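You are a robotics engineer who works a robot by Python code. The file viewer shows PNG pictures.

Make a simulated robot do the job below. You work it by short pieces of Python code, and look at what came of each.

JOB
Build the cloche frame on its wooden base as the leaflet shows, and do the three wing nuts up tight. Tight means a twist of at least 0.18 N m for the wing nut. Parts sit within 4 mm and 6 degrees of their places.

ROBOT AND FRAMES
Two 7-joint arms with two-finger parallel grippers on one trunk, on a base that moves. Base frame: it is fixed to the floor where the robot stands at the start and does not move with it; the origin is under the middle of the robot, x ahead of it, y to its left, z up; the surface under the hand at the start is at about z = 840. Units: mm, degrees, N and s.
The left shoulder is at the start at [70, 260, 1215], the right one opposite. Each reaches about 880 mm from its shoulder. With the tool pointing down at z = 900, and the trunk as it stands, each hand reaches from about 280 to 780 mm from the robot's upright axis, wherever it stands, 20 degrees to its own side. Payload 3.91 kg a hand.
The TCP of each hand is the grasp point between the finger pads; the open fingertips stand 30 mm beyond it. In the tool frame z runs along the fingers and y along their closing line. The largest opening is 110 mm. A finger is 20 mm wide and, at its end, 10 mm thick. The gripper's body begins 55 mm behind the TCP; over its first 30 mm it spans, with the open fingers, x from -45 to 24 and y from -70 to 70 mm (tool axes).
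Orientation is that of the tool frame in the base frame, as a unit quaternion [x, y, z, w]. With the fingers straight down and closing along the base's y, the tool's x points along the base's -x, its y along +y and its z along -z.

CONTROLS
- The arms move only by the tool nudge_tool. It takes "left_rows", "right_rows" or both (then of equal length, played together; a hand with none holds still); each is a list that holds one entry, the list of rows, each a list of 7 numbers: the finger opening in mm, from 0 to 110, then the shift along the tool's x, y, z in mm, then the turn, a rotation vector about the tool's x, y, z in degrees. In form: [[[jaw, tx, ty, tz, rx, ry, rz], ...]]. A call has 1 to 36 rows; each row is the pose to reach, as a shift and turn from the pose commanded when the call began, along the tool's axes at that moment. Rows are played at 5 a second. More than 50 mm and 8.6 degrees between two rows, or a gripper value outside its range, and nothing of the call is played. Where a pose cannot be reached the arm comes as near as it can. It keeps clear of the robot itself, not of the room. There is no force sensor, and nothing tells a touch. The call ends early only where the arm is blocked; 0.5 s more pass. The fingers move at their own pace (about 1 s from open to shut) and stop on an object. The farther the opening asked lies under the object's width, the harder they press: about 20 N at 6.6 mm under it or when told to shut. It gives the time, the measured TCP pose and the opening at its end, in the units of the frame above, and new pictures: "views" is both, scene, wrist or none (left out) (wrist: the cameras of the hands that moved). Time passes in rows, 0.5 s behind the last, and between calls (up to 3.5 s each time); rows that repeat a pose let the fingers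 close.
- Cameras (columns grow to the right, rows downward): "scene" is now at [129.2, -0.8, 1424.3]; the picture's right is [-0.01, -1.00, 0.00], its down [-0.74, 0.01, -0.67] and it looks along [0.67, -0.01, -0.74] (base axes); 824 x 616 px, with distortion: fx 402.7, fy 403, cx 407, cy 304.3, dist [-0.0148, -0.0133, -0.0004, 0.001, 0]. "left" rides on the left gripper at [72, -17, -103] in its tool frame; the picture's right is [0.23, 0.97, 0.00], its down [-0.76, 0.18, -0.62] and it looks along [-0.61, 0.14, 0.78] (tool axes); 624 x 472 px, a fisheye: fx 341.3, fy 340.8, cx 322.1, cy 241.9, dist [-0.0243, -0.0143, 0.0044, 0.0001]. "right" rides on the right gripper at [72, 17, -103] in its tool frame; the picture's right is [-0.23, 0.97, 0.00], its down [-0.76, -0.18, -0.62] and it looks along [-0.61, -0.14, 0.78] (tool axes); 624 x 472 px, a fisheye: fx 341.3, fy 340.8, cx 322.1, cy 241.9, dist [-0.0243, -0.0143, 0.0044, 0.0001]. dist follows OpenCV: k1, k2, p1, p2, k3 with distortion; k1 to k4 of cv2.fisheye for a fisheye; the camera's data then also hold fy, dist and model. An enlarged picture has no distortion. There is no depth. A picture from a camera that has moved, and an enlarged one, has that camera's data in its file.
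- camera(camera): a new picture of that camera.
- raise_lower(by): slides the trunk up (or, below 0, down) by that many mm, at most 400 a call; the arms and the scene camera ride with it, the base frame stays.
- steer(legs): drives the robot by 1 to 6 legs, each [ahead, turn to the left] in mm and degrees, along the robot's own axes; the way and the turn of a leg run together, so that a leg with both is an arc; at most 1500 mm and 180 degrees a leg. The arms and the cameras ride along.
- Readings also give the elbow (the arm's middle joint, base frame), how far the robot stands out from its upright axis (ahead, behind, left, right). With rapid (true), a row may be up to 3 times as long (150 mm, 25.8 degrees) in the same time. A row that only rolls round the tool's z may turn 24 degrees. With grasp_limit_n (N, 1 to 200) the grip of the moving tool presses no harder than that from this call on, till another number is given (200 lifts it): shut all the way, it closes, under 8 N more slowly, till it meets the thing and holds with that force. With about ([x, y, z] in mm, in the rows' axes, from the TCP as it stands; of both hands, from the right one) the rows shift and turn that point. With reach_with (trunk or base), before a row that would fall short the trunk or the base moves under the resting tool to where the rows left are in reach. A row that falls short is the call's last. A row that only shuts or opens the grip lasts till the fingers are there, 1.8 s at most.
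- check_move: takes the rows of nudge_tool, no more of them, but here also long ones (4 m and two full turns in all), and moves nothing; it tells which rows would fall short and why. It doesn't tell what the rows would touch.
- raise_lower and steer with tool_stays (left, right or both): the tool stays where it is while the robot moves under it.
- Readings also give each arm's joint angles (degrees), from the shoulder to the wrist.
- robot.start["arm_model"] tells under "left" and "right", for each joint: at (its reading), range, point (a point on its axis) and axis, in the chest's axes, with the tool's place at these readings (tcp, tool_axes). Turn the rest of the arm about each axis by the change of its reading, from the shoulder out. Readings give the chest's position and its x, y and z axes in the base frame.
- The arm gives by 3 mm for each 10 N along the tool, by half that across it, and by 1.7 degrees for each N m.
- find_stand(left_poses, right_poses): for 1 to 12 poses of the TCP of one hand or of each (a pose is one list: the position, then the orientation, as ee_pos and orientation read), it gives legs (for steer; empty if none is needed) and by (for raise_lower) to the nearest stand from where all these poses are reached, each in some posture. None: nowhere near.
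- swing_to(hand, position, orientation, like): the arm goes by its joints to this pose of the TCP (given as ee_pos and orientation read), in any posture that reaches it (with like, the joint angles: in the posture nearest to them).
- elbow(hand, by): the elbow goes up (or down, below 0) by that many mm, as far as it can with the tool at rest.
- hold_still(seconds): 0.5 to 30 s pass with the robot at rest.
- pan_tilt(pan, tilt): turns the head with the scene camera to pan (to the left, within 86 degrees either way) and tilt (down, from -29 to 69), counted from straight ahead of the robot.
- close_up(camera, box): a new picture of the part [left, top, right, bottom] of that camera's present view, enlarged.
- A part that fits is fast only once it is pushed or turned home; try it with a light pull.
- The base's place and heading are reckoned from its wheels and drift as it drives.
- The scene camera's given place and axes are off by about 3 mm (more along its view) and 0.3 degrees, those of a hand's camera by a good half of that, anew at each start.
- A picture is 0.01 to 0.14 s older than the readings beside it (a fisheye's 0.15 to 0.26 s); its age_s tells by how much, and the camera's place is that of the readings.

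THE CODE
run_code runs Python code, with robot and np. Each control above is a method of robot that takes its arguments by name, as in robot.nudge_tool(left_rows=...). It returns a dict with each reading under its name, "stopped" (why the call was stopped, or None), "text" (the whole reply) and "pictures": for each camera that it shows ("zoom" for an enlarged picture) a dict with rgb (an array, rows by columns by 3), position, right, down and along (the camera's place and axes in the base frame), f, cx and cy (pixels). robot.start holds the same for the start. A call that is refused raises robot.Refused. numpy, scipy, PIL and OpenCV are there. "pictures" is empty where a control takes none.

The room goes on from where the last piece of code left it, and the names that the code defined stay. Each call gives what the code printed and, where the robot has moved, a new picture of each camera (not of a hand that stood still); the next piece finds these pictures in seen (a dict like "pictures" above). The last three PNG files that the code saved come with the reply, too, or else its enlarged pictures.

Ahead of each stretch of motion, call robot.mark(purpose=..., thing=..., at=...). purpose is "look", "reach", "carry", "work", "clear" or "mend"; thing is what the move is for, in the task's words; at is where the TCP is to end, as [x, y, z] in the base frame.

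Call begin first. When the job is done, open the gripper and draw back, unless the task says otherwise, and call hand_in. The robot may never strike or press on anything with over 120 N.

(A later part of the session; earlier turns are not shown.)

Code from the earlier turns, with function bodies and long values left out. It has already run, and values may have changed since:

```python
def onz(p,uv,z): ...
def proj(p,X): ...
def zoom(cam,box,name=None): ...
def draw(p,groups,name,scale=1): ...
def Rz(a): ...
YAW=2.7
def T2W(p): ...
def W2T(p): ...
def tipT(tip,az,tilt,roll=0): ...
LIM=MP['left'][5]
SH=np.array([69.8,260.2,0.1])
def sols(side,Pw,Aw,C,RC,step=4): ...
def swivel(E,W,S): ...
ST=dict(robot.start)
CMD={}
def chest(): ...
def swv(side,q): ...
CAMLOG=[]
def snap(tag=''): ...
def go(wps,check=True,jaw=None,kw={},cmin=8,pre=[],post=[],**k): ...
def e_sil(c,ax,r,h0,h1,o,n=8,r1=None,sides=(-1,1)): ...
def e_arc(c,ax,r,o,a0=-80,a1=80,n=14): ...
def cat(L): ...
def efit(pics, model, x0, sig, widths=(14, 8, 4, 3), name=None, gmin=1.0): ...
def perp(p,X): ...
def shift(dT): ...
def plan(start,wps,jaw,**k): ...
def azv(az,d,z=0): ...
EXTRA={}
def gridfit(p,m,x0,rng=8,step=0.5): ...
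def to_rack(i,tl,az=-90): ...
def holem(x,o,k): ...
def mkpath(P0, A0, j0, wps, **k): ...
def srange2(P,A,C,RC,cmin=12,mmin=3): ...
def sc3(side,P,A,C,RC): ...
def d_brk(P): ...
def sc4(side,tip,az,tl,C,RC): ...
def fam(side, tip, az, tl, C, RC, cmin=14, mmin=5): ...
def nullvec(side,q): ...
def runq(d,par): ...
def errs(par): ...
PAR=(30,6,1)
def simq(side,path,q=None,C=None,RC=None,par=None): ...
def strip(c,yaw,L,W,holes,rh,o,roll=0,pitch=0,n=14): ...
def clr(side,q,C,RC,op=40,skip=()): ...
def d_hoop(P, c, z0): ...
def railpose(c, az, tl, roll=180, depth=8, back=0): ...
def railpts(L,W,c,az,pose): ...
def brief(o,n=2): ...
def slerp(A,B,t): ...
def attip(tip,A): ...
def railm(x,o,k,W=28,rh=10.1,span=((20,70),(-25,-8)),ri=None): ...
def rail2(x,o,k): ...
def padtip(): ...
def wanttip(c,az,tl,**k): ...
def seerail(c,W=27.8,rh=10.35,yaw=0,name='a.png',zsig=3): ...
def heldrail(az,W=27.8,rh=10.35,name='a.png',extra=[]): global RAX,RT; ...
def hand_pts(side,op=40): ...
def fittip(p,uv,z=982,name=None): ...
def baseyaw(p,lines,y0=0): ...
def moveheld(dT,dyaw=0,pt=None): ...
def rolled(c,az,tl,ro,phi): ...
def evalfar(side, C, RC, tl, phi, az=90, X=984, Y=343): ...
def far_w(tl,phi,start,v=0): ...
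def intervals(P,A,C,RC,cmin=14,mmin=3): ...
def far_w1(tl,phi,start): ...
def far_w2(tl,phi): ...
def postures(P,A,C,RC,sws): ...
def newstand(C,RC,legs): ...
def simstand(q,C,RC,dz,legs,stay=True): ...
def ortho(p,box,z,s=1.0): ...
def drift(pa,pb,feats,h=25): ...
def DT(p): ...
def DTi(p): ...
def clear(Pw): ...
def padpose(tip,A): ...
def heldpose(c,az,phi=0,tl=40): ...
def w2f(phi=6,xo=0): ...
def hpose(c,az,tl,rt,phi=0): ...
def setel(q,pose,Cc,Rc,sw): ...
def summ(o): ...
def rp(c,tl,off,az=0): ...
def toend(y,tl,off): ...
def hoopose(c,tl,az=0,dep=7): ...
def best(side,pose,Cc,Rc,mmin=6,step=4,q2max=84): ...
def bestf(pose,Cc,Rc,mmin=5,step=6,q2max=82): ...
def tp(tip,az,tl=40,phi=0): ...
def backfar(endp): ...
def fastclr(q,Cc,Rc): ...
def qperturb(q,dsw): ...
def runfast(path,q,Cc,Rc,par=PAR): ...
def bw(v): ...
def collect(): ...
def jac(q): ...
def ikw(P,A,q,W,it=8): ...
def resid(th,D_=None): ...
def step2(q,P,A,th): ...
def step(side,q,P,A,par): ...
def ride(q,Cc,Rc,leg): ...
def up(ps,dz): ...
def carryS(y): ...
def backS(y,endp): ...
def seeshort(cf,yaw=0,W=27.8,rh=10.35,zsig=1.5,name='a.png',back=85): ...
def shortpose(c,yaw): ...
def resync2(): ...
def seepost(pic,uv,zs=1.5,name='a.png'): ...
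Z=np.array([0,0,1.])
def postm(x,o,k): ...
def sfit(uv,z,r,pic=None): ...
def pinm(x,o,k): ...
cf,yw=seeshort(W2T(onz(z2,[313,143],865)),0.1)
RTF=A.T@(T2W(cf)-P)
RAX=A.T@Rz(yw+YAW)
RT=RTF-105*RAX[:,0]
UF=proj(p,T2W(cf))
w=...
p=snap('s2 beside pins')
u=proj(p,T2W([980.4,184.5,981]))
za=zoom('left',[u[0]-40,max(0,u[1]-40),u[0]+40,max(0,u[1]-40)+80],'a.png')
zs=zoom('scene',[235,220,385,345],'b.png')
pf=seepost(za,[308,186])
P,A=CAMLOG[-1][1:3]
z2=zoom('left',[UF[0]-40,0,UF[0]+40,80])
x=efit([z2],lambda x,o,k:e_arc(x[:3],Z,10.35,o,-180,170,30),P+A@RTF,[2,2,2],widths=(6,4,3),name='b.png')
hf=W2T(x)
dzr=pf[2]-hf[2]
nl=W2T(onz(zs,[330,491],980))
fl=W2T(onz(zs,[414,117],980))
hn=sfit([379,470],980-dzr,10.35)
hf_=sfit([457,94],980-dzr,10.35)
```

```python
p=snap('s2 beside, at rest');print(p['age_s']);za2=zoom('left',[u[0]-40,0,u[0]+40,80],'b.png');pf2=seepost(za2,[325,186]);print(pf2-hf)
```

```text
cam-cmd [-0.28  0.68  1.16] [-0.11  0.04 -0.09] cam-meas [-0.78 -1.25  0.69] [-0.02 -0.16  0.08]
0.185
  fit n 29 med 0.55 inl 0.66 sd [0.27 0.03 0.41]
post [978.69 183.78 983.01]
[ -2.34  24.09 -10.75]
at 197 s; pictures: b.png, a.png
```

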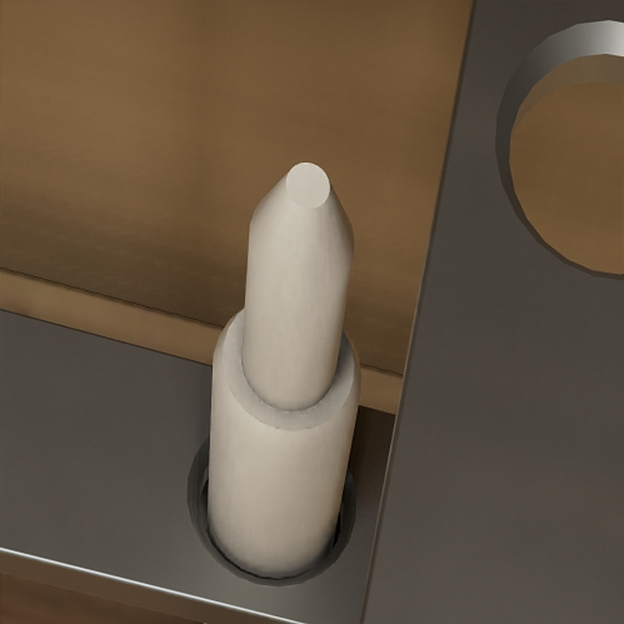

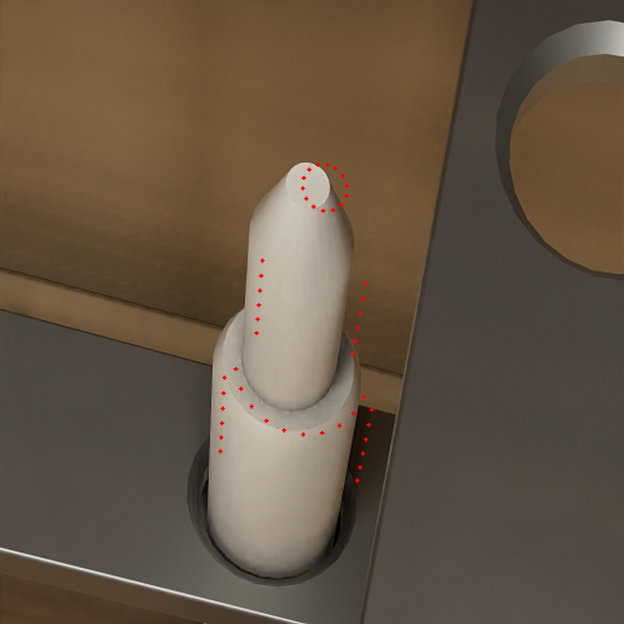

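```python
HELD=None
r=go([(*shift([-1.6,21.5,-1]),0),(*shift([-1.6,21.5,-27]),0,.7),(*shift([-1.6,21.5,-30.5]),0,.2)],v=12,blend=4,cmin=5)
p=snap('s2 on pins');P,A=CAMLOG[-1][1:3];z2=zoom('left',[UF[0]-40,0,UF[0]+40,80],'a.png');zs=zoom('scene',[235,220,385,345],'b.png');print(W2T(P+A@RTF),zs.get('age_s'))
```

```text
9 rows; sim end [  69.   48. -100.   94.  -40.  -44.  -45.] sw20 min (35.4, 'body', 'postNR') every row is in reach
t 199.3 left tipT [887.04 183.33 955.23] err [-0.76  0.59 -1.43] [-0.01, 0.19, -0.02] open 27.6 q [70.5, 47.8, -101.5, 94.1, -39.7, -43.9, -44.1] sw 21 clr (34.3, 'body', 'postNR') cz 1403.1 stopped None
cam-cmd [ 0.36  0.36 -0.64] [-0.11  0.02 -0.03] cam-meas [ 1.12 -0.23  0.79] [-0.1  -0.17 -0.01]
[979.25 181.5  962.81] 0.055
at 199 s; pictures: scene, left, a.png, b.png
```

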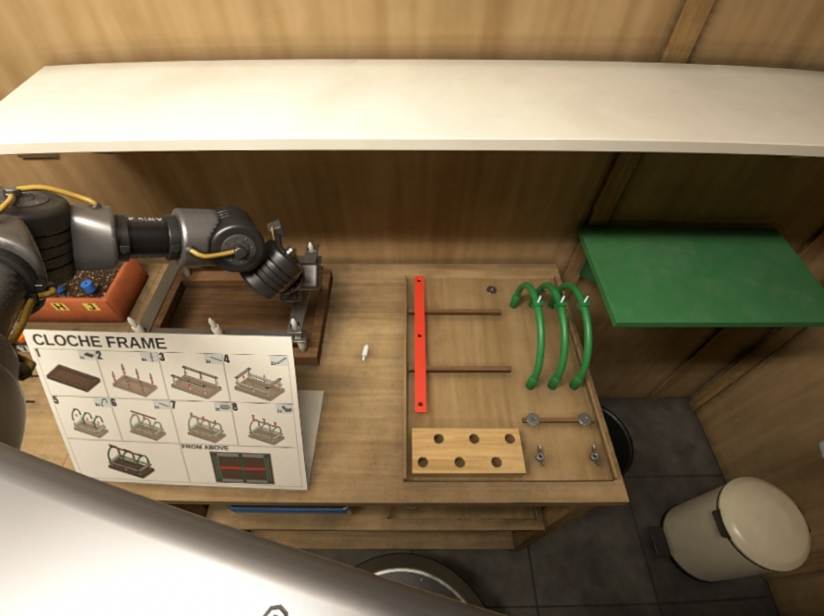

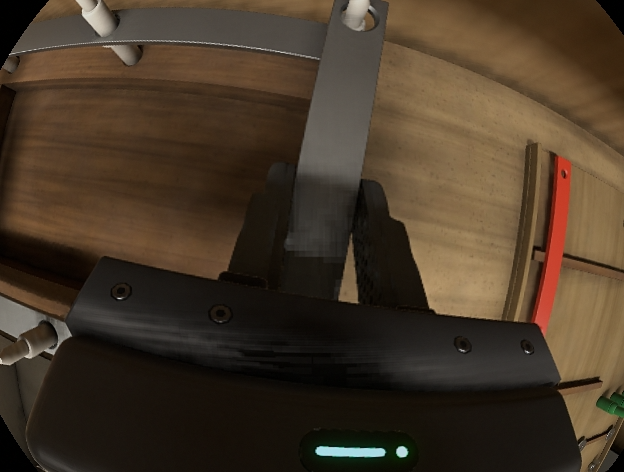

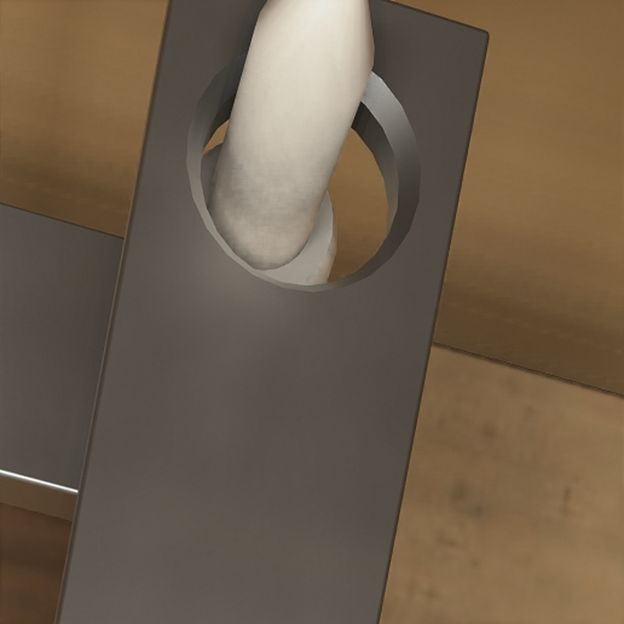

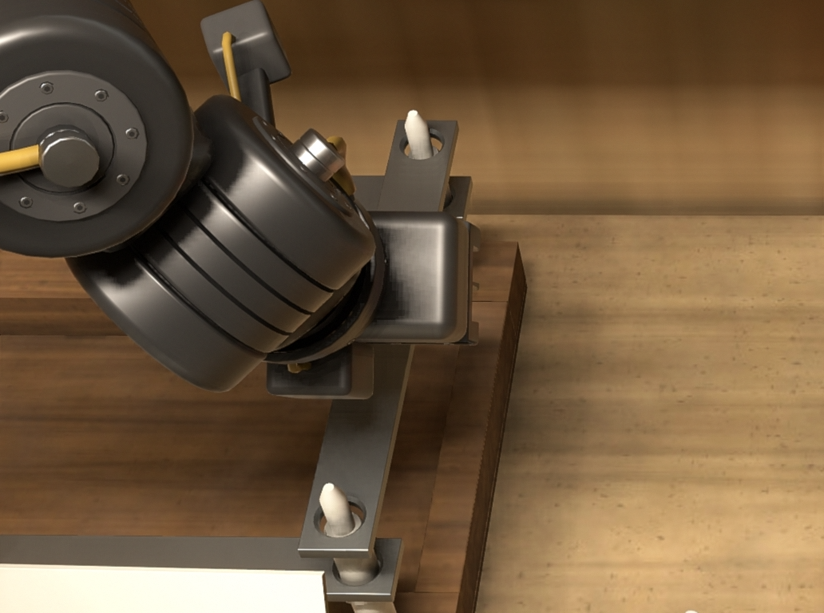

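```python
z5=zoom('left',[UF[0]-60,0,UF[0]+60,120],'c.png')
def pinm2(x,o,k):
    c=np.array(x[:3]);return cat([e_sil(c,Z,5,-19,-12,o,8),e_arc(c-26*Z,Z,5,o,-70,70,10)])
x0=gridfit(z2,lambda x,o,k:pinm2(x,o,k),T2W([979.6,183,981]),4,.25)
x=efit([z2],pinm2,x0,[3,3,1.5],widths=(6,4,3),name='a.png');pf=W2T(x);hf=W2T(P+A@RTF);print(pf,hf,pf-hf)
for dzr in(17.5,18.5):
    nl=W2T(onz(zs,[329,487],980));fl=W2T(onz(zs,[413,113],980));hn=sfit([340,518],980-dzr,10.35);hf_=sfit([421,144],980-dzr,10.35);print(nl-hn,fl-hf_)
```

```text
fit n 24 med 0.33 inl 0.88 sd [0.39 0.04 0.56]
[981.9  183.37 978.88] [979.25 181.5  962.81] [ 2.65  1.86 16.07]
  fit n 22 med 0.22 inl 0.91 sd [0.13 0.11 0.01]
  fit n 21 med 0.41 inl 0.81 sd [0.19 0.14 0.01]
[ 1.62  0.57 17.5 ] [ 1.46  0.85 17.5 ]
  fit n 22 med 0.21 inl 0.91 sd [0.13 0.11 0.01]
  fit n 21 med 0.42 inl 0.81 sd [0.19 0.14 0.01]
[ 0.94  0.23 18.5 ] [ 0.43  0.51 18.5 ]
at 199 s; pictures: c.png, a.png
```

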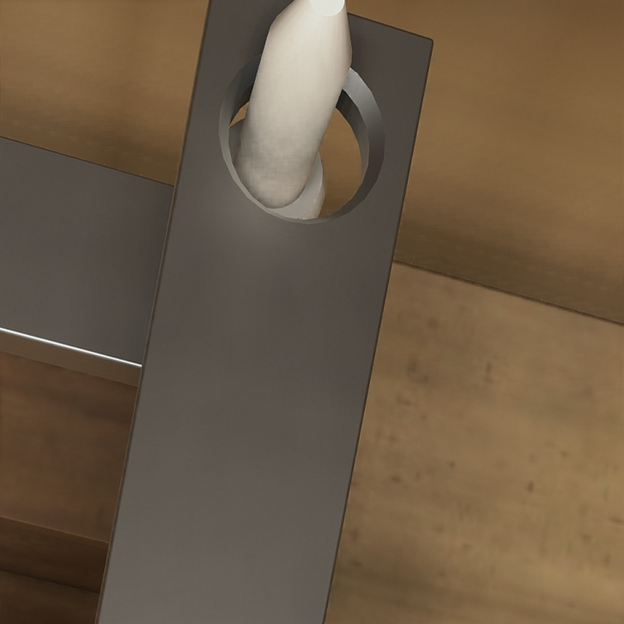

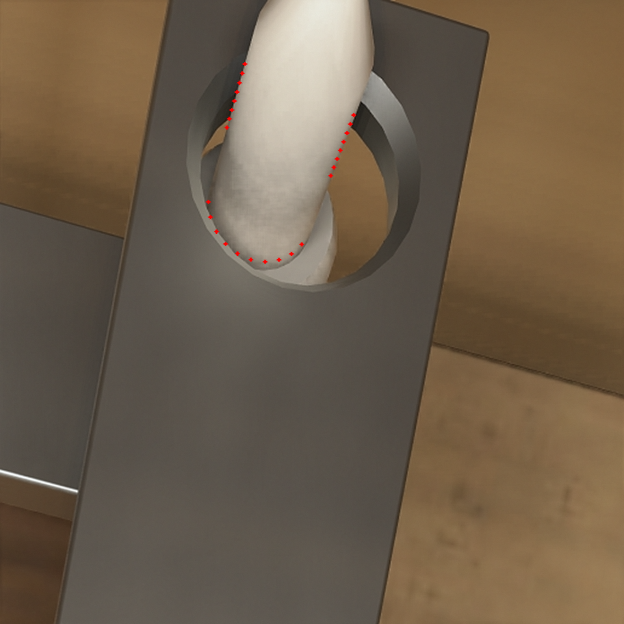

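```python
r=go([(*shift([0.8,1.4,-1]),0,.5),(*shift([0.8,1.4,-14]),0)],v=7,blend=2,cmin=5)
p=snap('s2 over shoulders');P,A=CAMLOG[-1][1:3];z2=zoom('left',[UF[0]-40,0,UF[0]+40,80],'a.png');zs=zoom('scene',[235,220,385,345],'b.png');print(W2T(P+A@RTF))
```

```text
5 rows; sim end [  69.   47. -102.   92.  -37.  -44.  -46.] sw21 min (22.6, 'body', 'postNR') every row is in reach
t 200.5 left tipT [888.95 185.58 942.81] err [0.25 1.5  0.07] [-0.12, -0.06, -0.06] open 27.6 q [69.1, 47.3, -102.1, 92.3, -36.7, -43.6, -46.0] sw 21 clr (22.1, 'body', 'postNR') cz 1403.2 stopped None
cam-cmd [ 0.39  0.59 -0.23] [-0.17  0.09 -0.05] cam-meas [ 0.14 -0.91 -0.29] [-0.05  0.15  0.  ]
[980.06 183.06 949.1 ]
at 200 s; pictures: scene, left, a.png, b.png
```

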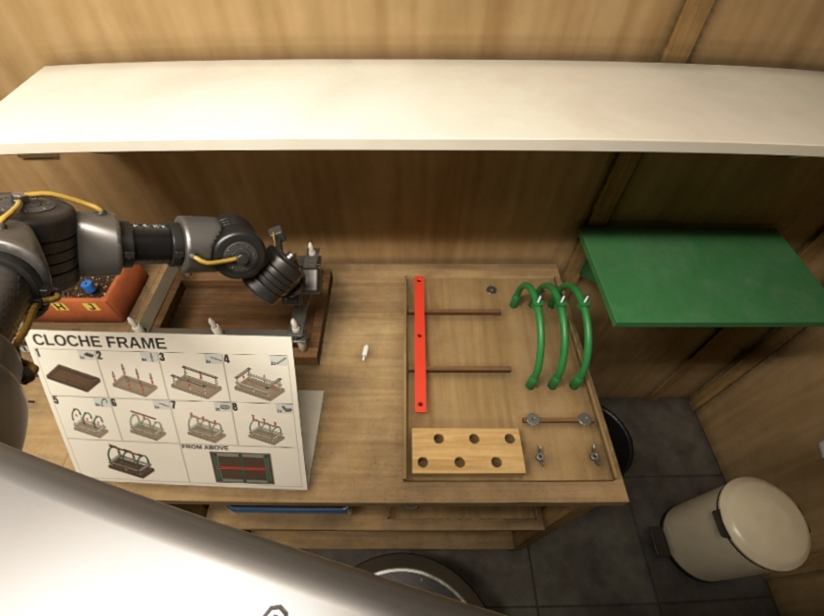

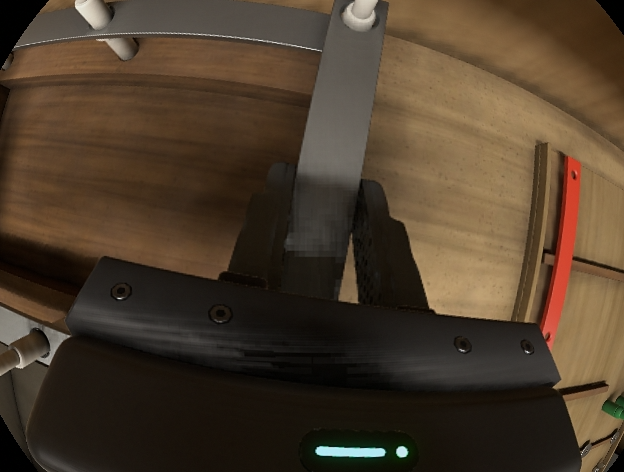

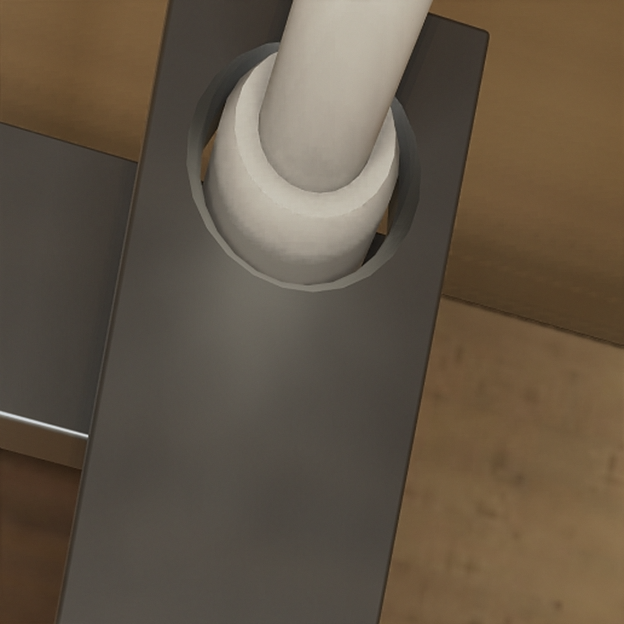

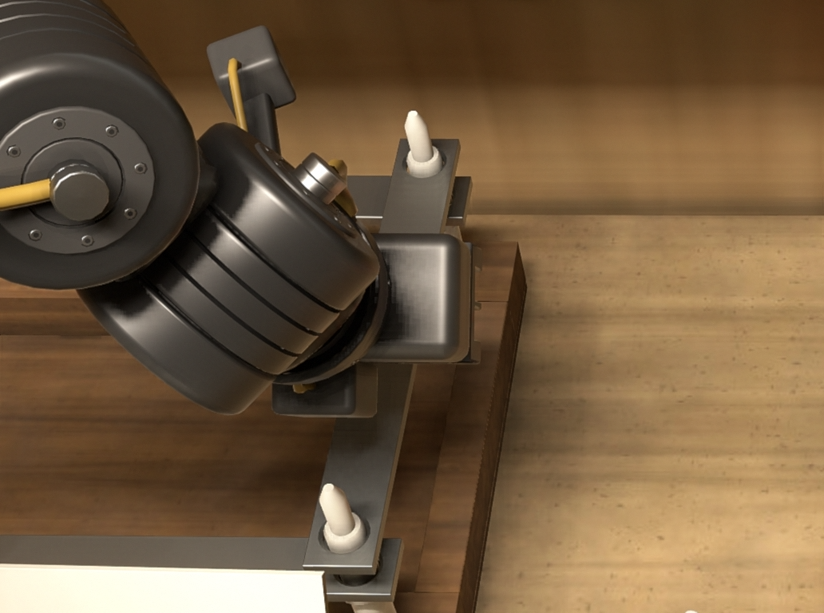

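```python
r=go([(*shift([0,0,-17]),0)],v=8,cmin=5)
p=snap('s2 seated');P,A=CAMLOG[-1][1:3];zs=zoom('scene',[235,220,385,345],'b.png');print(W2T(P+A@RTF))
C,RC=chest();q0=np.array(ST['left_joint angles']);P0,A0=CMD['left']
TLH=50
def hp_(c,az=0,tl=None):return hoopose(c,tl or TLH,az)
def hooppts(c,az,pose):
    a=np.radians(np.linspace(0,180,19));X=np.vstack([np.c_[105*np.cos(a),0*a,105*np.sin(a)-105],[[s*105,0,z] for s in(-1,1) for z in(-120,-138)]]);X=np.vstack([X+d for d in([0,9,0],[0,-9,0],[9,0,0],[-9,0,0])]+[[[0,0,30]]])
    return (T2W(X@Rz(az).T+c)-pose[0])@pose[1]
EX0=dict(EXTRA)
for legB,turnA in(([-70,24],-14),([-50,20],-14),([-90,26],-14)):
  for par in(PAR,'th'):
    HELD=None;IGN=set();EXTRA.clear();EXTRA.update(EX0);out=[]
    w=[(P0+[0,0,28],A0,36),(*tipT([850,90,1000],3,40,180),44),(*hp_([805,-70,1060],12),44)]
    o=simq('left',plan((P0,A0),w,36),q0,C,RC,par);out.append(summ(o));Ca,Ra,ps,m=ride(o[-1][0],C,RC,[0,turnA]);out.append(str(m[0]));q=o[-1][0]
    for k,(hy,y) in enumerate(((-288,503),(-333.5,343),(-379,183))):
        IGN={'hoop%d'%k};pk=hp_([811,hy,988]);o=simq('left',plan(ps,[(*up(pk,40),44),(*pk,44)],44),q,Ca,Ra,par);out.append('\n   pick '+summ(o));q=o[-1][0]
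        del EXTRA['hoop%d'%k];HELD=hooppts([811,hy,988],0,pk)
        l=hp_([800,-265,1100],-8);o=simq('left',plan(pk,[(*up(pk,25),0),(*l,0)],0),q,Ca,Ra,par);out.append(summ(o))
        Cb,Rb,ps,m=ride(o[-1][0],Ca,Ra,legB);out.append(str(m)+str(W2T(ps[0]).round()));HELD=None
        pl=hp_([878,y,1094]);o=simq('left',plan(ps,[(*hp_([865,130,1130]),0),(*up(pl,33),0),(*pl,0)],0),o[-1][0],Cb,Rb,par);out.append('place '+summ(o))
        o=simq('left',plan(pl,[(*hp_([850,y,1125]),44),(*hp_([780,30,1085],18),44)],44),o[-1][0],Cb,Rb,par);out.append(summ(o));q=o[-1][0]
        Ca,Ra,ps,m=ride(q,Cb,Rb,[-legB[0],-legB[1]-1]);out.append(str(m[0]))
    print(legB,par,' | '.join(out))
HELD=None;IGN=set();EXTRA.clear();EXTRA.update(EX0)
```

```text
5 rows; sim end [  68.   46. -103.   90.  -34.  -43.  -48.] sw22 min (11.2, 'body', 'postNR') every row is in reach
t 201.7 left tipT [890.46 183.61 924.81] err [ 1.76 -0.47 -0.93] [-0.12, -0.06, -0.06] open 27.6 q [67.4, 46.3, -102.9, 89.8, -33.3, -43.1, -48.1] sw 21 clr (11.6, 'body', 'postNR') cz 1403.1 stopped None
cam-cmd [ 0.79  0.68 -0.74] [-0.12  0.04 -0.07] cam-meas [-0.97  1.15  0.19] [-0.    0.1  -0.02]
[980.47 183.13 931.68]
[-70, 24] (30, 6, 1) 16body/postN e0 mar0 dq15 sw55 q2=46 | 65.5 | 
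   pick 2fing/hoop1 e0 mar1 dq11 sw55 q2=-10 | 10fing/hoop1 e0 mar4 dq8 sw48 q2=-6 | (46.8, 'cam', 'shelf')[ 765.   20. 1115.] | place 0cam/lamp e0 mar6 dq12 sw31 q2=59 | 7cam/lamp e0 mar0 dq10 sw44 q2=64 | 59.8 | 
   pick 2fing/hoop2 e0 mar2 dq13 sw56 q2=-7 | 10fing/hoop2 e0 mar0 dq13 sw44 q2=-4 | (46.7, 'cam', 'shelf')[ 765.   21. 1115.] | place 0cam/lamp e0 mar3 dq11 sw32 q2=48 | 8cam/lamp e0 mar0 dq11 sw45 q2=51 | 60.0 | 
   pick 27fing/green e0 mar0 dq24 sw47 q2=-6 | 39fing/green e0 mar0 dq18 sw46 q2=-3 | (46.7, 'cam', 'shelf')[ 765.   22. 1115.] | place 1cam/lamp e0 mar4 dq12 sw38 q2=29 | 11cam/lamp e0 mar0 dq11 sw46 q2=30 | 60.1
[-70, 24] th 16body/postN e0 mar0 dq14 sw54 q2=46 | 65.5 | 
   pick 2fing/hoop1 e0 mar0 dq11 sw49 q2=-9 | 10fing/hoop1 e0 mar5 dq8 sw49 q2=-6 | (46.8, 'cam', 'shelf')[ 765.   20. 1115.] | place 0cam/lamp e0 mar6 dq12 sw32 q2=59 | 7cam/lamp e0 mar1 dq9 sw43 q2=64 | 59.8 | 
   pick 2fing/hoop2 e0 mar2 dq14 sw48 q2=-6 | 10fing/hoop2 e0 mar1 dq14 sw45 q2=-4 | (46.7, 'cam', 'shelf')[ 765.   21. 1115.] | place 0cam/lamp e0 mar3 dq12 sw32 q2=49 | 8cam/lamp e0 mar1 dq10 sw45 q2=51 | 60.0 | 
   pick 27fing/green e0 mar0 dq18 sw49 q2=-6 | 39fing/green e0 mar0 dq17 sw44 q2=-3 | (46.6, 'cam', 'shelf')[ 765.   22. 1115.] | place 1cam/lamp e0 mar2 dq13 sw33 q2=31 | 11cam/lamp e0 mar0 dq11 sw45 q2=31 | 60.1
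[-50, 20] (30, 6, 1) 16body/postN e0 mar0 dq15 sw55 q2=46 | 65.5 | 
   pick 2fing/hoop1 e0 mar1 dq11 sw55 q2=-10 | 10fing/hoop1 e0 mar4 dq8 sw48 q2=-6 | (45.3, 'cam', 'shelf')[ 784.  -29. 1115.] | place 0cam/lamp e0 mar6 dq9 sw29 q2=70 | 7cam/lamp e0 mar0 dq13 sw53 q2=74 | 62.6 | 
   pick 2fing/hoop2 e0 mar1 dq13 sw62 q2=-6 | 10fing/hoop2 e0 mar2 dq14 sw46 q2=-4 | (45.3, 'cam', 'shelf')[ 784.  -28. 1115.] | place 0cam/lamp e0 mar4 dq10 sw30 q2=58 | 8cam/lamp e0 mar0 dq14 sw54 q2=61 | 62.7 | 
   pick 27fing/green e0 mar0 dq25 sw46 q2=-5 | 39fing/green e0 mar0 dq18 sw46 q2=-3 | (45.2, 'cam', 'shelf')[ 784.  -27. 1115.] | place 1cam/lamp e0 mar3 dq10 sw37 q2=36 | 11cam/lamp e0 mar0 dq15 sw55 q2=37 | 62.9
[-50, 20] th 16body/postN e0 mar0 dq14 sw54 q2=46 | 65.5 | 
   pick 2fing/hoop1 e0 mar0 dq11 sw49 q2=-9 | 10fing/hoop1 e0 mar5 dq8 sw49 q2=-6 | (45.3, 'cam', 'shelf')[ 784.  -29. 1115.] | place 0cam/lamp e0 mar6 dq10 sw29 q2=70 | 7cam/lamp e0 mar0 dq13 sw52 q2=74 | 62.6 | 
   pick 2fing/hoop2 e0 mar0 dq13 sw52 q2=-5 | 10fing/hoop2 e0 mar3 dq14 sw48 q2=-5 | (45.3, 'cam', 'shelf')[ 784.  -28. 1115.] | place 0cam/lamp e0 mar4 dq9 sw30 q2=58 | 8cam/lamp e0 mar0 dq14 sw53 q2=60 | 62.7 | 
   pick 27fing/green e0 mar0 dq21 sw48 q2=-4 | 39fing/green e0 mar0 dq17 sw44 q2=-3 | (45.2, 'cam', 'shelf')[ 784.  -27. 1115.] | place 1cam/lamp e0 mar1 dq10 sw33 q2=38 | 11cam/lamp e0 mar0 dq15 sw54 q2=38 | 62.9
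[-90, 26] (30, 6, 1) 16body/postN e0 mar0 dq15 sw55 q2=46 | 65.5 | 
   pick 2fing/hoop1 e0 mar1 dq11 sw55 q2=-10 | 10fing/hoop1 e0 mar4 dq8 sw48 q2=-6 | (49.5, 'cam', 'shelf')[ 744.   46. 1115.] | place 0cam/lamp e0 mar7 dq13 sw33 q2=52 | 7cam/lamp e0 mar2 dq8 sw35 q2=57 | 55.4 | 
   pick 2fing/hoop2 e0 mar3 dq11 sw48 q2=-7 | 10fing/hoop2 e0 mar0 dq13 sw44 q2=-4 | (49.5, 'cam', 'shelf')[ 744.   48. 1115.] | place 0cam/lamp e0 mar4 dq13 sw34 q2=42 | 8cam/lamp e0 mar2 dq9 sw38 q2=45 | 55.7 | 
   pick 27fing/green e0 mar0 dq19 sw47 q2=-7 | 39fing/green e0 mar0 dq18 sw46 q2=-3 | (49.4, 'cam', 'shelf')[ 744.   49. 1115.] | place 1cam/lamp e0 mar4 dq13 sw39 q2=24 | 11cam/lamp e0 mar3 dq9 sw41 q2=25 | 56.0
[-90, 26] th 16body/postN e0 mar0 dq14 sw54 q2=46 | 65.5 | 
   pick 2fing/hoop1 e0 mar0 dq11 sw49 q2=-9 | 10fing/hoop1 e0 mar5 dq8 sw49 q2=-6 | (49.6, 'cam', 'shelf')[ 744.   46. 1115.] | place 0cam/lamp e0 mar7 dq13 sw34 q2=52 | 7cam/lamp e0 mar3 dq7 sw37 q2=57 | 55.4 | 
   pick 2fing/hoop2 e0 mar4 dq11 sw44 q2=-7 | 10fing/hoop2 e0 mar0 dq13 sw43 q2=-3 | (49.5, 'cam', 'shelf')[ 744.   48. 1115.] | place 0cam/lamp e0 mar2 dq16 sw32 q2=43 | 8cam/lamp e0 mar3 dq8 sw38 q2=45 | 55.7 | 
   pick 27fing/green e0 mar0 dq18 sw49 q2=-7 | 39fing/green e0 mar0 dq17 sw45 q2=-3 | (49.4, 'cam', 'shelf')[ 744.   49. 1115.] | place 1cam/lamp e0 mar2 dq14 sw34 q2=26 | 11cam/lamp e0 mar3 dq9 sw40 q2=27 | 56.0
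at 202 s; pictures: scene, left, b.png
```

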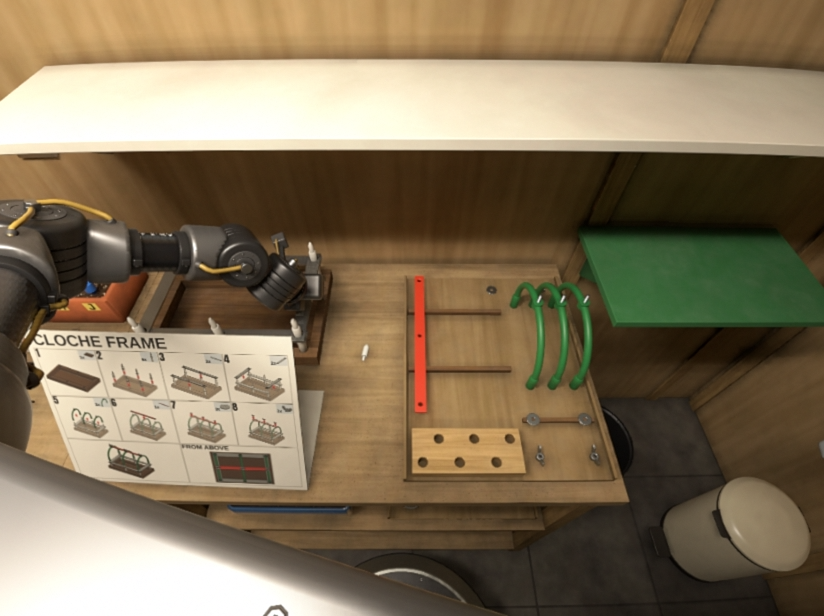

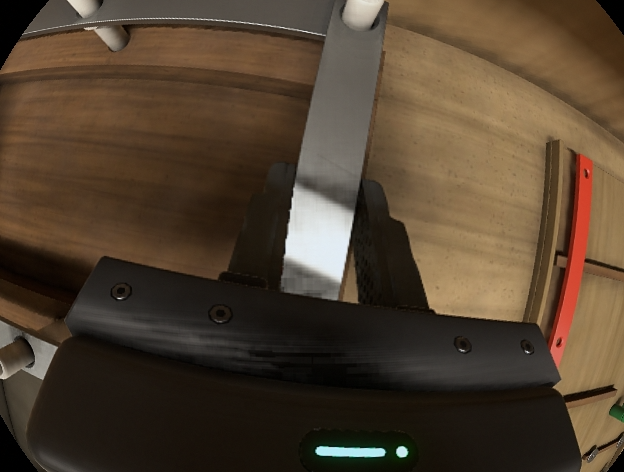

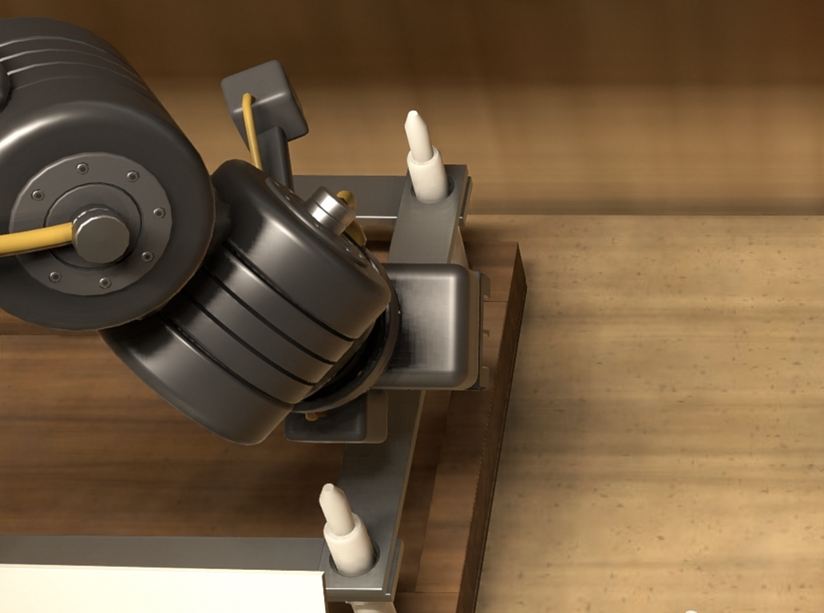

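```python
def prof(pose,Cc,Rc,sws=(-30,-10,10,30,50,70,90,110)):
    o=sols('left',*pose,Cc,Rc,2)
    if o is None:return 'unreach'
    q,d,mar,E=o;sw=swivel(E,np.tile(pose[0]-190*pose[1][:,2],(len(E),1)),Rc@SH+Cc);ok=(q[:,0]>0)&(q[:,1]<88)&(q[:,2]<20);s=[]
    for t in sws:
        k=np.argmin(np.where(ok,np.abs(sw-t),999))
        if not ok[k] or abs(sw[k]-t)>7:s.append('     --    ');continue
        mm=np.minimum(q[k]-LIM[:,0],LIM[:,1]-q[k]);s.append('%3d/j%d:%2d  '%(d[k],mm.argmin()+1,mm.min()))
    return ' '.join(s)+' q4=%d'%np.median(q[:,3])
print('sw            ',' '.join('%7d    '%t for t in(-30,-10,10,30,50,70,90,110)))
for cz in(1403,1300,1220):
  for nm,c_,st in[('h0',[811,-288,988],(195,-10,-28)),('h2',[811,-379,988],(195,-10,-28)),('h2',[811,-379,988],(195,-10,-38)),('R',[878,183,1127],(120,8,-3)),('M',[878,343,1127],(120,8,-3)),('L',[878,503,1127],(120,8,-3)),('Ls',[878,503,1094],(120,8,-3))]:
    print(cz,'%3s %4d'%(nm,st[2]),prof(hoopose(c_,60),np.array([st[0],st[1],cz]),Rz(st[2])))
```

```text
sw                 -30         -10          10          30          50          70          90         110    
1403  h0  -28 100/j2:22   113/j6:24   109/j5:15   110/j5: 8   121/j5: 7   143/j2: 1        --          --     q4=60
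1403  h2  -28 149/j2: 7   160/j2: 7   154/j2: 4   145/j2: 1        --          --          --          --     q4=33
1403  h2  -38 158/j2:22   120/j2:24   119/j2:18   129/j2:13   144/j2: 9   156/j2: 5   156/j2: 1        --     q4=47
1403   R   -3  75/j4:49    75/j4:50    70/j4:50    64/j3:27    64/j3: 6        --          --          --     q4=94
1403   M   -3  76/j4:50    75/j4:50    76/j4:50    56/j3:20        --          --          --          --     q4=93
1403   L   -3  69/j5:48    69/j5:58    70/j3:61    61/j3:16        --          --          --          --     q4=78
1403  Ls   -3  45/j7:50    43/j5:62    43/j3:63    43/j3:21    44/j3: 1        --          --          --     q4=75
1300  h0  -28  67/j6: 9   100/j5: 1        --          --          --     127/j2: 2        --          --     q4=79
1300  h2  -28 128/j2:13   147/j2:11   159/j2: 7   158/j2: 3        --          --          --          --     q4=51
1300  h2  -38 140/j5: 2   155/j5: 0        --          --          --     143/j5: 4        --          --     q4=67
1300   R   -3  59/j5:22    64/j5:23    64/j5:29    68/j3:30    73/j3: 8        --          --          --     q4=98
1300   M   -3  75/j5:29    76/j5:37    77/j4:45    59/j3:17        --          --          --          --     q4=97
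1300   L   -3  69/j5:33    70/j5:44    66/j3:49    59/j3: 4        --          --          --          --     q4=83
1300  Ls   -3  44/j5:37    43/j5:48    43/j3:58    44/j3: 7        --          --          --          --     q4=82
1220  h0  -28  32/j6: 5    55/j6: 0        --          --          --     124/j5: 1        --          --     q4=88
1220  h2  -28 110/j2:13   135/j2: 8   150/j5: 2        --          --          --          --          --     q4=58
1220  h2  -38  90/j6: 5   113/j6: 0        --          --          --     141/j5: 1        --          --     q4=78
1220   R   -3      --      62/j5: 5    70/j5:17    77/j5:29    83/j3:10        --          --          --     q4=98
1220   M   -3  72/j5:10    76/j5:21    78/j5:36    79/j3:16        --          --          --          --     q4=98
1220   L   -3  69/j5:21    70/j5:34    64/j3:43    61/j3: 4        --          --          --          --     q4=82
1220  Ls   -3  43/j5:27    43/j5:38    43/j3:47    44/j3: 2        --          --          --          --     q4=83
at 202 s; pictures: none, as the robot has not moved
```

```python
TLH=60
def summ(o):
    m=min((x[2] for x in o),key=lambda x:x[0]);Q=np.array([x[0] for x in o]);M_=np.minimum(Q-LIM[:,0],LIM[:,1]-Q).min(0)
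    return '%d%s/%s e%.0f j%d:%d dq%d sw%d'%(m[0],m[1][:4],m[2][:5],max(x[1] for x in o),M_.argmin()+1,M_.min(),np.abs(np.diff(Q,axis=0)).max(),swv('left',Q[-1]))
def cyc(par,dsw=0,legB=(-72,26),turnA=-17,ex=(0,-4,-4),retr=None):
    global HELD,IGN
    HELD=None;IGN=set();EXTRA.clear();EXTRA.update(EX0);out=[]
    w=retr or[(P0+[0,0,28],A0,36),(*tipT([865,100,985],3,42,180),32),(*hp_([820,-40,1030],14,52),32)]
    o=simq('left',plan((P0,A0),w,36),q0,C,RC,par);out.append(summ(o));q=o[-1][0]
    if dsw:q=qperturb(q,dsw)
    Ca,Ra,ps,m=ride(q,C,RC,[0,turnA]);out.append(str(m)+str(W2T(ps[0]).round()))
    for k,(hy,y) in enumerate(((-288,503),(-333.5,343),(-379,183))):
        IGN={'hoop%d'%k};pk=hp_([811,hy,988]);o=simq('left',plan(ps,[(*up(pk,40),32),(*pk,32)],32),q,Ca,Ra,par);out.append('\n   pick '+summ(o));q=o[-1][0]
        del EXTRA['hoop%d'%k];HELD=hooppts([811,hy,988],0,pk)
        l=hp_([815,hy+25,1060],-6);o=simq('left',plan(pk,[(*up(pk,25),0),(*l,0)],0),q,Ca,Ra,par);out.append(summ(o))
        lg=[legB[0],legB[1]-sum(ex[:k+1])];Cb,Rb,ps,m=ride(o[-1][0],Ca,Ra,lg);out.append(str(m)+str(W2T(ps[0]).round()));HELD=None
        pl=hp_([878,y,1094]);o=simq('left',plan(ps,[(*hp_([865,110,1130]),0),(*up(pl,33),0),(*pl,0)],0),o[-1][0],Cb,Rb,par);out.append('place '+summ(o))
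        if k==2:break
        o=simq('left',plan(pl,[(*hp_([848,y,1118]),32),(*hp_([805,60,1060],24),32)],32),o[-1][0],Cb,Rb,par);out.append(summ(o));q=o[-1][0]
        Ca,Ra,ps,m=ride(q,Cb,Rb,[-lg[0],-lg[1]+ex[k+1]]);out.append(str(m)+str(W2T(ps[0]).round())+str(Ca.round()))
    print(par,dsw,' | '.join(out))
    HELD=None;IGN=set();EXTRA.clear();EXTRA.update(EX0)
for par in(PAR,'th'):
    for dsw in(0,-30):cyc(par,dsw)
```

```text
(30, 6, 1) 0 17body/postN e0 j5:0 dq25 sw54 | (43.5, 'fing', 'hoop0')[ 770. -220. 1044.] | 
   pick 6fing/hoop1 e0 j5:0 dq10 sw57 | 10fing/hoop1 e0 j5:0 dq9 sw54 | (63.0, 'body', 'leaf')[ 773.   52. 1072.] | place 10cam/lamp e0 j5:2 dq15 sw33 | 16body/leaf e0 j5:9 dq14 sw-22 | (30.9, 'fing', 'hoop1')[ 791. -310. 1072.][ 194.  -13. 1403.] | 
   pick 6fing/hoop2 e0 j6:16 dq7 sw-3 | 10fing/hoop2 e0 j6:16 dq7 sw-21 | (34.1, 'elb', 'leaf')[ 790.   60. 1072.] | place 10cam/lamp e0 j6:18 dq10 sw20 | 20body/leaf e0 j6:15 dq13 sw-22 | (33.3, 'elb', 'leaf')[ 769. -353. 1072.][ 193.  -15. 1403.] | 
   pick 33fing/green e0 j6:16 dq10 sw-2 | 38fing/green e0 j6:18 dq8 sw-18 | (32.0, 'elb', 'leaf')[ 810.   71. 1072.] | place 11cam/lamp e0 j6:19 dq8 sw15
(30, 6, 1) -30 17body/postN e0 j5:0 dq25 sw54 | (43.5, 'fing', 'hoop0')[ 770. -220. 1044.] | 
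   pick 6fing/hoop1 e0 j5:0 dq10 sw57 | 10fing/hoop1 e0 j5:0 dq9 sw54 | (63.0, 'body', 'leaf')[ 773.   52. 1072.] | place 10cam/lamp e0 j5:2 dq15 sw33 | 16body/leaf e0 j5:9 dq14 sw-22 | (30.9, 'fing', 'hoop1')[ 791. -310. 1072.][ 194.  -13. 1403.] | 
   pick 6fing/hoop2 e0 j6:16 dq7 sw-3 | 10fing/hoop2 e0 j6:16 dq7 sw-21 | (34.1, 'elb', 'leaf')[ 790.   60. 1072.] | place 10cam/lamp e0 j6:18 dq10 sw20 | 20body/leaf e0 j6:15 dq13 sw-22 | (33.3, 'elb', 'leaf')[ 769. -353. 1072.][ 193.  -15. 1403.] | 
   pick 33fing/green e0 j6:16 dq10 sw-2 | 38fing/green e0 j6:18 dq8 sw-18 | (32.0, 'elb', 'leaf')[ 810.   71. 1072.] | place 11cam/lamp e0 j6:19 dq8 sw15
th 0 17body/postN e0 j5:0 dq23 sw54 | (43.5, 'fing', 'hoop0')[ 770. -220. 1044.] | 
   pick 6fing/hoop1 e0 j5:0 dq10 sw53 | 10fing/hoop1 e0 j5:0 dq9 sw54 | (63.0, 'body', 'leaf')[ 773.   52. 1072.] | place 10cam/lamp e0 j5:1 dq16 sw32 | 16body/leaf e0 j5:2 dq15 sw-22 | (30.9, 'fing', 'hoop1')[ 791. -310. 1072.][ 194.  -13. 1403.] | 
   pick 6fing/hoop2 e0 j5:11 dq8 sw1 | 10fing/hoop2 e0 j5:8 dq8 sw-21 | (37.3, 'elb', 'leaf')[ 790.   60. 1072.] | place 10cam/lamp e0 j5:9 dq13 sw27 | 20body/leaf e0 j5:2 dq16 sw-22 | (39.0, 'fing', 'hoop2')[ 769. -353. 1072.][ 193.  -15. 1403.] | 
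   pick 33fing/green e0 j5:9 dq10 sw6 | 38fing/green e0 j5:5 dq10 sw-14 | (45.0, 'elb', 'leaf')[ 810.   71. 1072.] | place 11cam/lamp e0 j5:6 dq12 sw25
th -30 17body/postN e0 j5:0 dq23 sw54 | (43.5, 'fing', 'hoop0')[ 770. -220. 1044.] | 
   pick 6fing/hoop1 e0 j5:0 dq10 sw53 | 10fing/hoop1 e0 j5:0 dq9 sw54 | (63.0, 'body', 'leaf')[ 773.   52. 1072.] | place 10cam/lamp e0 j5:1 dq16 sw32 | 16body/leaf e0 j5:2 dq15 sw-22 | (30.9, 'fing', 'hoop1')[ 791. -310. 1072.][ 194.  -13. 1403.] | 
   pick 6fing/hoop2 e0 j5:11 dq8 sw1 | 10fing/hoop2 e0 j5:8 dq8 sw-21 | (37.3, 'elb', 'leaf')[ 790.   60. 1072.] | place 10cam/lamp e0 j5:9 dq13 sw27 | 20body/leaf e0 j5:2 dq16 sw-22 | (39.0, 'fing', 'hoop2')[ 769. -353. 1072.][ 193.  -15. 1403.] | 
   pick 33fing/green e0 j5:9 dq10 sw6 | 38fing/green e0 j5:5 dq10 sw-14 | (45.0, 'elb', 'leaf')[ 810.   71. 1072.] | place 11cam/lamp e0 j5:6 dq12 sw25
at 202 s; pictures: none, as the robot has not moved
```

```python
TLH=61
def cyc(par,sw0=None,legB=(-72,26),turnA=-17,ex=(0,-4,-4),retr=None):
    global HELD,IGN
    HELD=None;IGN=set();EXTRA.clear();EXTRA.update(EX0);out=[]
    w=retr or[(P0+[0,0,28],A0,36),(*tipT([875,110,975],-3,38,180),32),(*hp_([830,-30,1025],-6,46),32)]
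    o=simq('left',plan((P0,A0),w,36),q0,C,RC,par);out.append(summ(o));q=o[-1][0]
    Ca,Ra,ps,m=ride(q,C,RC,[0,turnA]);out.append(str(m)+str(W2T(ps[0]).round()))
    if sw0 is not None:q=qperturb(q,sw0-swv('left',q));out.append(str(clr('left',q,Ca,Ra,32)))
    for k,(hy,y) in enumerate(((-288,503),(-333.5,343),(-379,183))):
        IGN={'hoop%d'%k};pk=hp_([811,hy,988]);o=simq('left',plan(ps,[(*up(pk,45),32),(*pk,32)],32),q,Ca,Ra,par);out.append('\n   pick '+summ(o));q=o[-1][0]
        del EXTRA['hoop%d'%k];HELD=hooppts([811,hy,988],0,pk)
        l=hp_([830,hy+15,1040],-8);o=simq('left',plan(pk,[(*up(pk,25),0),(*l,0)],0),q,Ca,Ra,par);out.append(summ(o))
        lg=[legB[0],legB[1]-sum(ex[:k+1])];Cb,Rb,ps,m=ride(o[-1][0],Ca,Ra,lg);out.append(str(m)+str(W2T(ps[0]).round()))
        pl=hp_([878,y,1094]);ww=[(*hp_([870,105,1127]),0),(*up(pl,33),0)];o=simq('left',plan(ps,ww,0),o[-1][0],Cb,Rb,par);out.append('carry '+summ(o));HELD=None
        o=simq('left',plan(up(pl,33),[(*pl,0)],0),o[-1][0],Cb,Rb,par);out.append('place '+summ(o))
        if k==2:break
        o=simq('left',plan(pl,[(*hp_([858,y,1132]),32),(*hp_([858,100,1120],0),32),(*hp_([850,30,1070],4),32)],32),o[-1][0],Cb,Rb,par);out.append(summ(o));q=o[-1][0]
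        Ca,Ra,ps,m=ride(q,Cb,Rb,[-lg[0],-lg[1]+ex[k+1]]);out.append(str(m)+str(W2T(ps[0]).round()))
    print(par,sw0,' | '.join(out))
    HELD=None;IGN=set();EXTRA.clear();EXTRA.update(EX0)
for par in(PAR,'th'):
    for sw0 in(None,0):cyc(par,sw0)
```

```text
(30, 6, 1) None 16body/postN e0 j5:10 dq6 sw11 | (-5.6, 'elb', 'shelf')[ 786. -209. 1041.] | 
   pick -5elb/shelf e0 j5:0 dq17 sw50 | 10fing/hoop1 e0 j5:2 dq8 sw45 | (68.3, 'body', 'leaf')[ 791.   50. 1051.] | carry 4held/postN e0 j3:4 dq13 sw31 | place 24cam/brk e0 j3:16 dq3 sw31 | 17cam/shelf e0 j3:20 dq5 sw11 | (15.4, 'elb', 'shelf')[ 817. -352. 1081.] | 
   pick 6fing/hoop2 e0 j6:22 dq6 sw-3 | 10fing/hoop2 e0 j2:23 dq6 sw-6 | (45.2, 'elb', 'leaf')[ 808.   59. 1051.] | carry 4held/postN e0 j5:27 dq8 sw24 | place 21cam/lamp e0 j3:27 dq3 sw25 | 18cam/shelf e0 j3:27 dq5 sw11 | (17.8, 'elb', 'shelf')[ 791. -397. 1081.] | 
   pick 16elb/shelf e0 j2:21 dq6 sw0 | 40fing/green e0 j2:21 dq7 sw-5 | (53.1, 'elb', 'leaf')[ 827.   72. 1051.] | carry 4held/postN e0 j6:28 dq6 sw20 | place 21cam/lamp e0 j3:33 dq4 sw22
(30, 6, 1) 0 16body/postN e0 j5:10 dq6 sw11 | (-5.6, 'elb', 'shelf')[ 786. -209. 1041.] | (22.5, 'elb', 'lamp') | 
   pick 6fing/hoop1 e0 j5:0 dq22 sw-1 | 10fing/hoop1 e0 j5:20 dq6 sw-5 | (45.0, 'elb', 'leaf')[ 791.   50. 1051.] | carry 4held/postN e0 j5:21 dq9 sw26 | place 24cam/brk e0 j3:25 dq2 sw28 | 17cam/shelf e0 j3:26 dq5 sw10 | (10.8, 'elb', 'shelf')[ 817. -352. 1081.] | 
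   pick 6fing/hoop2 e0 j6:21 dq6 sw-4 | 10fing/hoop2 e0 j6:23 dq6 sw-7 | (43.2, 'elb', 'leaf')[ 808.   59. 1051.] | carry 4held/postN e0 j6:27 dq8 sw23 | place 21cam/lamp e0 j3:28 dq3 sw24 | 18cam/shelf e0 j3:28 dq5 sw11 | (16.6, 'elb', 'shelf')[ 791. -397. 1081.] | 
   pick 16elb/shelf e0 j2:21 dq6 sw-1 | 40fing/green e0 j2:22 dq7 sw-5 | (52.2, 'elb', 'leaf')[ 827.   72. 1051.] | carry 4held/postN e0 j6:28 dq6 sw19 | place 21cam/lamp e0 j3:34 dq4 sw21
th None 16body/postN e0 j5:11 dq6 sw15 | (3.1, 'elb', 'shelf')[ 786. -209. 1041.] | 
   pick 6fing/hoop1 e0 j5:0 dq12 sw48 | 10fing/hoop1 e0 j5:2 dq8 sw47 | (68.3, 'body', 'leaf')[ 791.   50. 1051.] | carry 4held/postN e0 j5:6 dq13 sw31 | place 24cam/brk e0 j3:16 dq3 sw32 | 17cam/shelf e0 j3:17 dq5 sw14 | (18.7, 'elb', 'shelf')[ 817. -352. 1081.] | 
   pick 6fing/hoop2 e0 j5:19 dq6 sw0 | 10fing/hoop2 e0 j5:17 dq6 sw-2 | (56.6, 'elb', 'leaf')[ 808.   59. 1051.] | carry 4held/postN e0 j5:17 dq10 sw27 | place 21cam/lamp e0 j3:22 dq2 sw28 | 18cam/shelf e0 j3:22 dq5 sw15 | (20.9, 'elb', 'shelf')[ 791. -397. 1081.] | 
   pick 25elb/shelf e0 j2:19 dq6 sw4 | 40fing/green e0 j5:18 dq6 sw2 | (57.6, 'held', 'postFR')[ 827.   72. 1051.] | carry 4held/postN e0 j5:18 dq8 sw26 | place 21cam/lamp e0 j3:27 dq3 sw28
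th 0 16body/postN e0 j5:11 dq6 sw15 | (3.1, 'elb', 'shelf')[ 786. -209. 1041.] | (22.7, 'elb', 'lamp') | 
   pick 6fing/hoop1 e0 j5:0 dq21 sw48 | 10fing/hoop1 e0 j5:2 dq8 sw47 | (68.3, 'body', 'leaf')[ 791.   50. 1051.] | carry 4held/postN e0 j5:6 dq13 sw31 | place 24cam/brk e0 j3:16 dq3 sw32 | 17cam/shelf e0 j3:17 dq5 sw14 | (18.7, 'elb', 'shelf')[ 817. -352. 1081.] | 
   pick 6fing/hoop2 e0 j5:19 dq6 sw0 | 10fing/hoop2 e0 j5:17 dq6 sw-2 | (56.6, 'elb', 'leaf')[ 808.   59. 1051.] | carry 4held/postN e0 j5:17 dq10 sw27 | place 21cam/lamp e0 j3:22 dq2 sw28 | 18cam/shelf e0 j3:22 dq5 sw15 | (20.9, 'elb', 'shelf')[ 791. -397. 1081.] | 
   pick 25elb/shelf e0 j2:19 dq6 sw4 | 40fing/green e0 j5:18 dq6 sw2 | (57.6, 'held', 'postFR')[ 827.   72. 1051.] | carry 4held/postN e0 j5:18 dq8 sw26 | place 21cam/lamp e0 j3:27 dq3 sw28
at 202 s; pictures: none, as the robot has not moved
```

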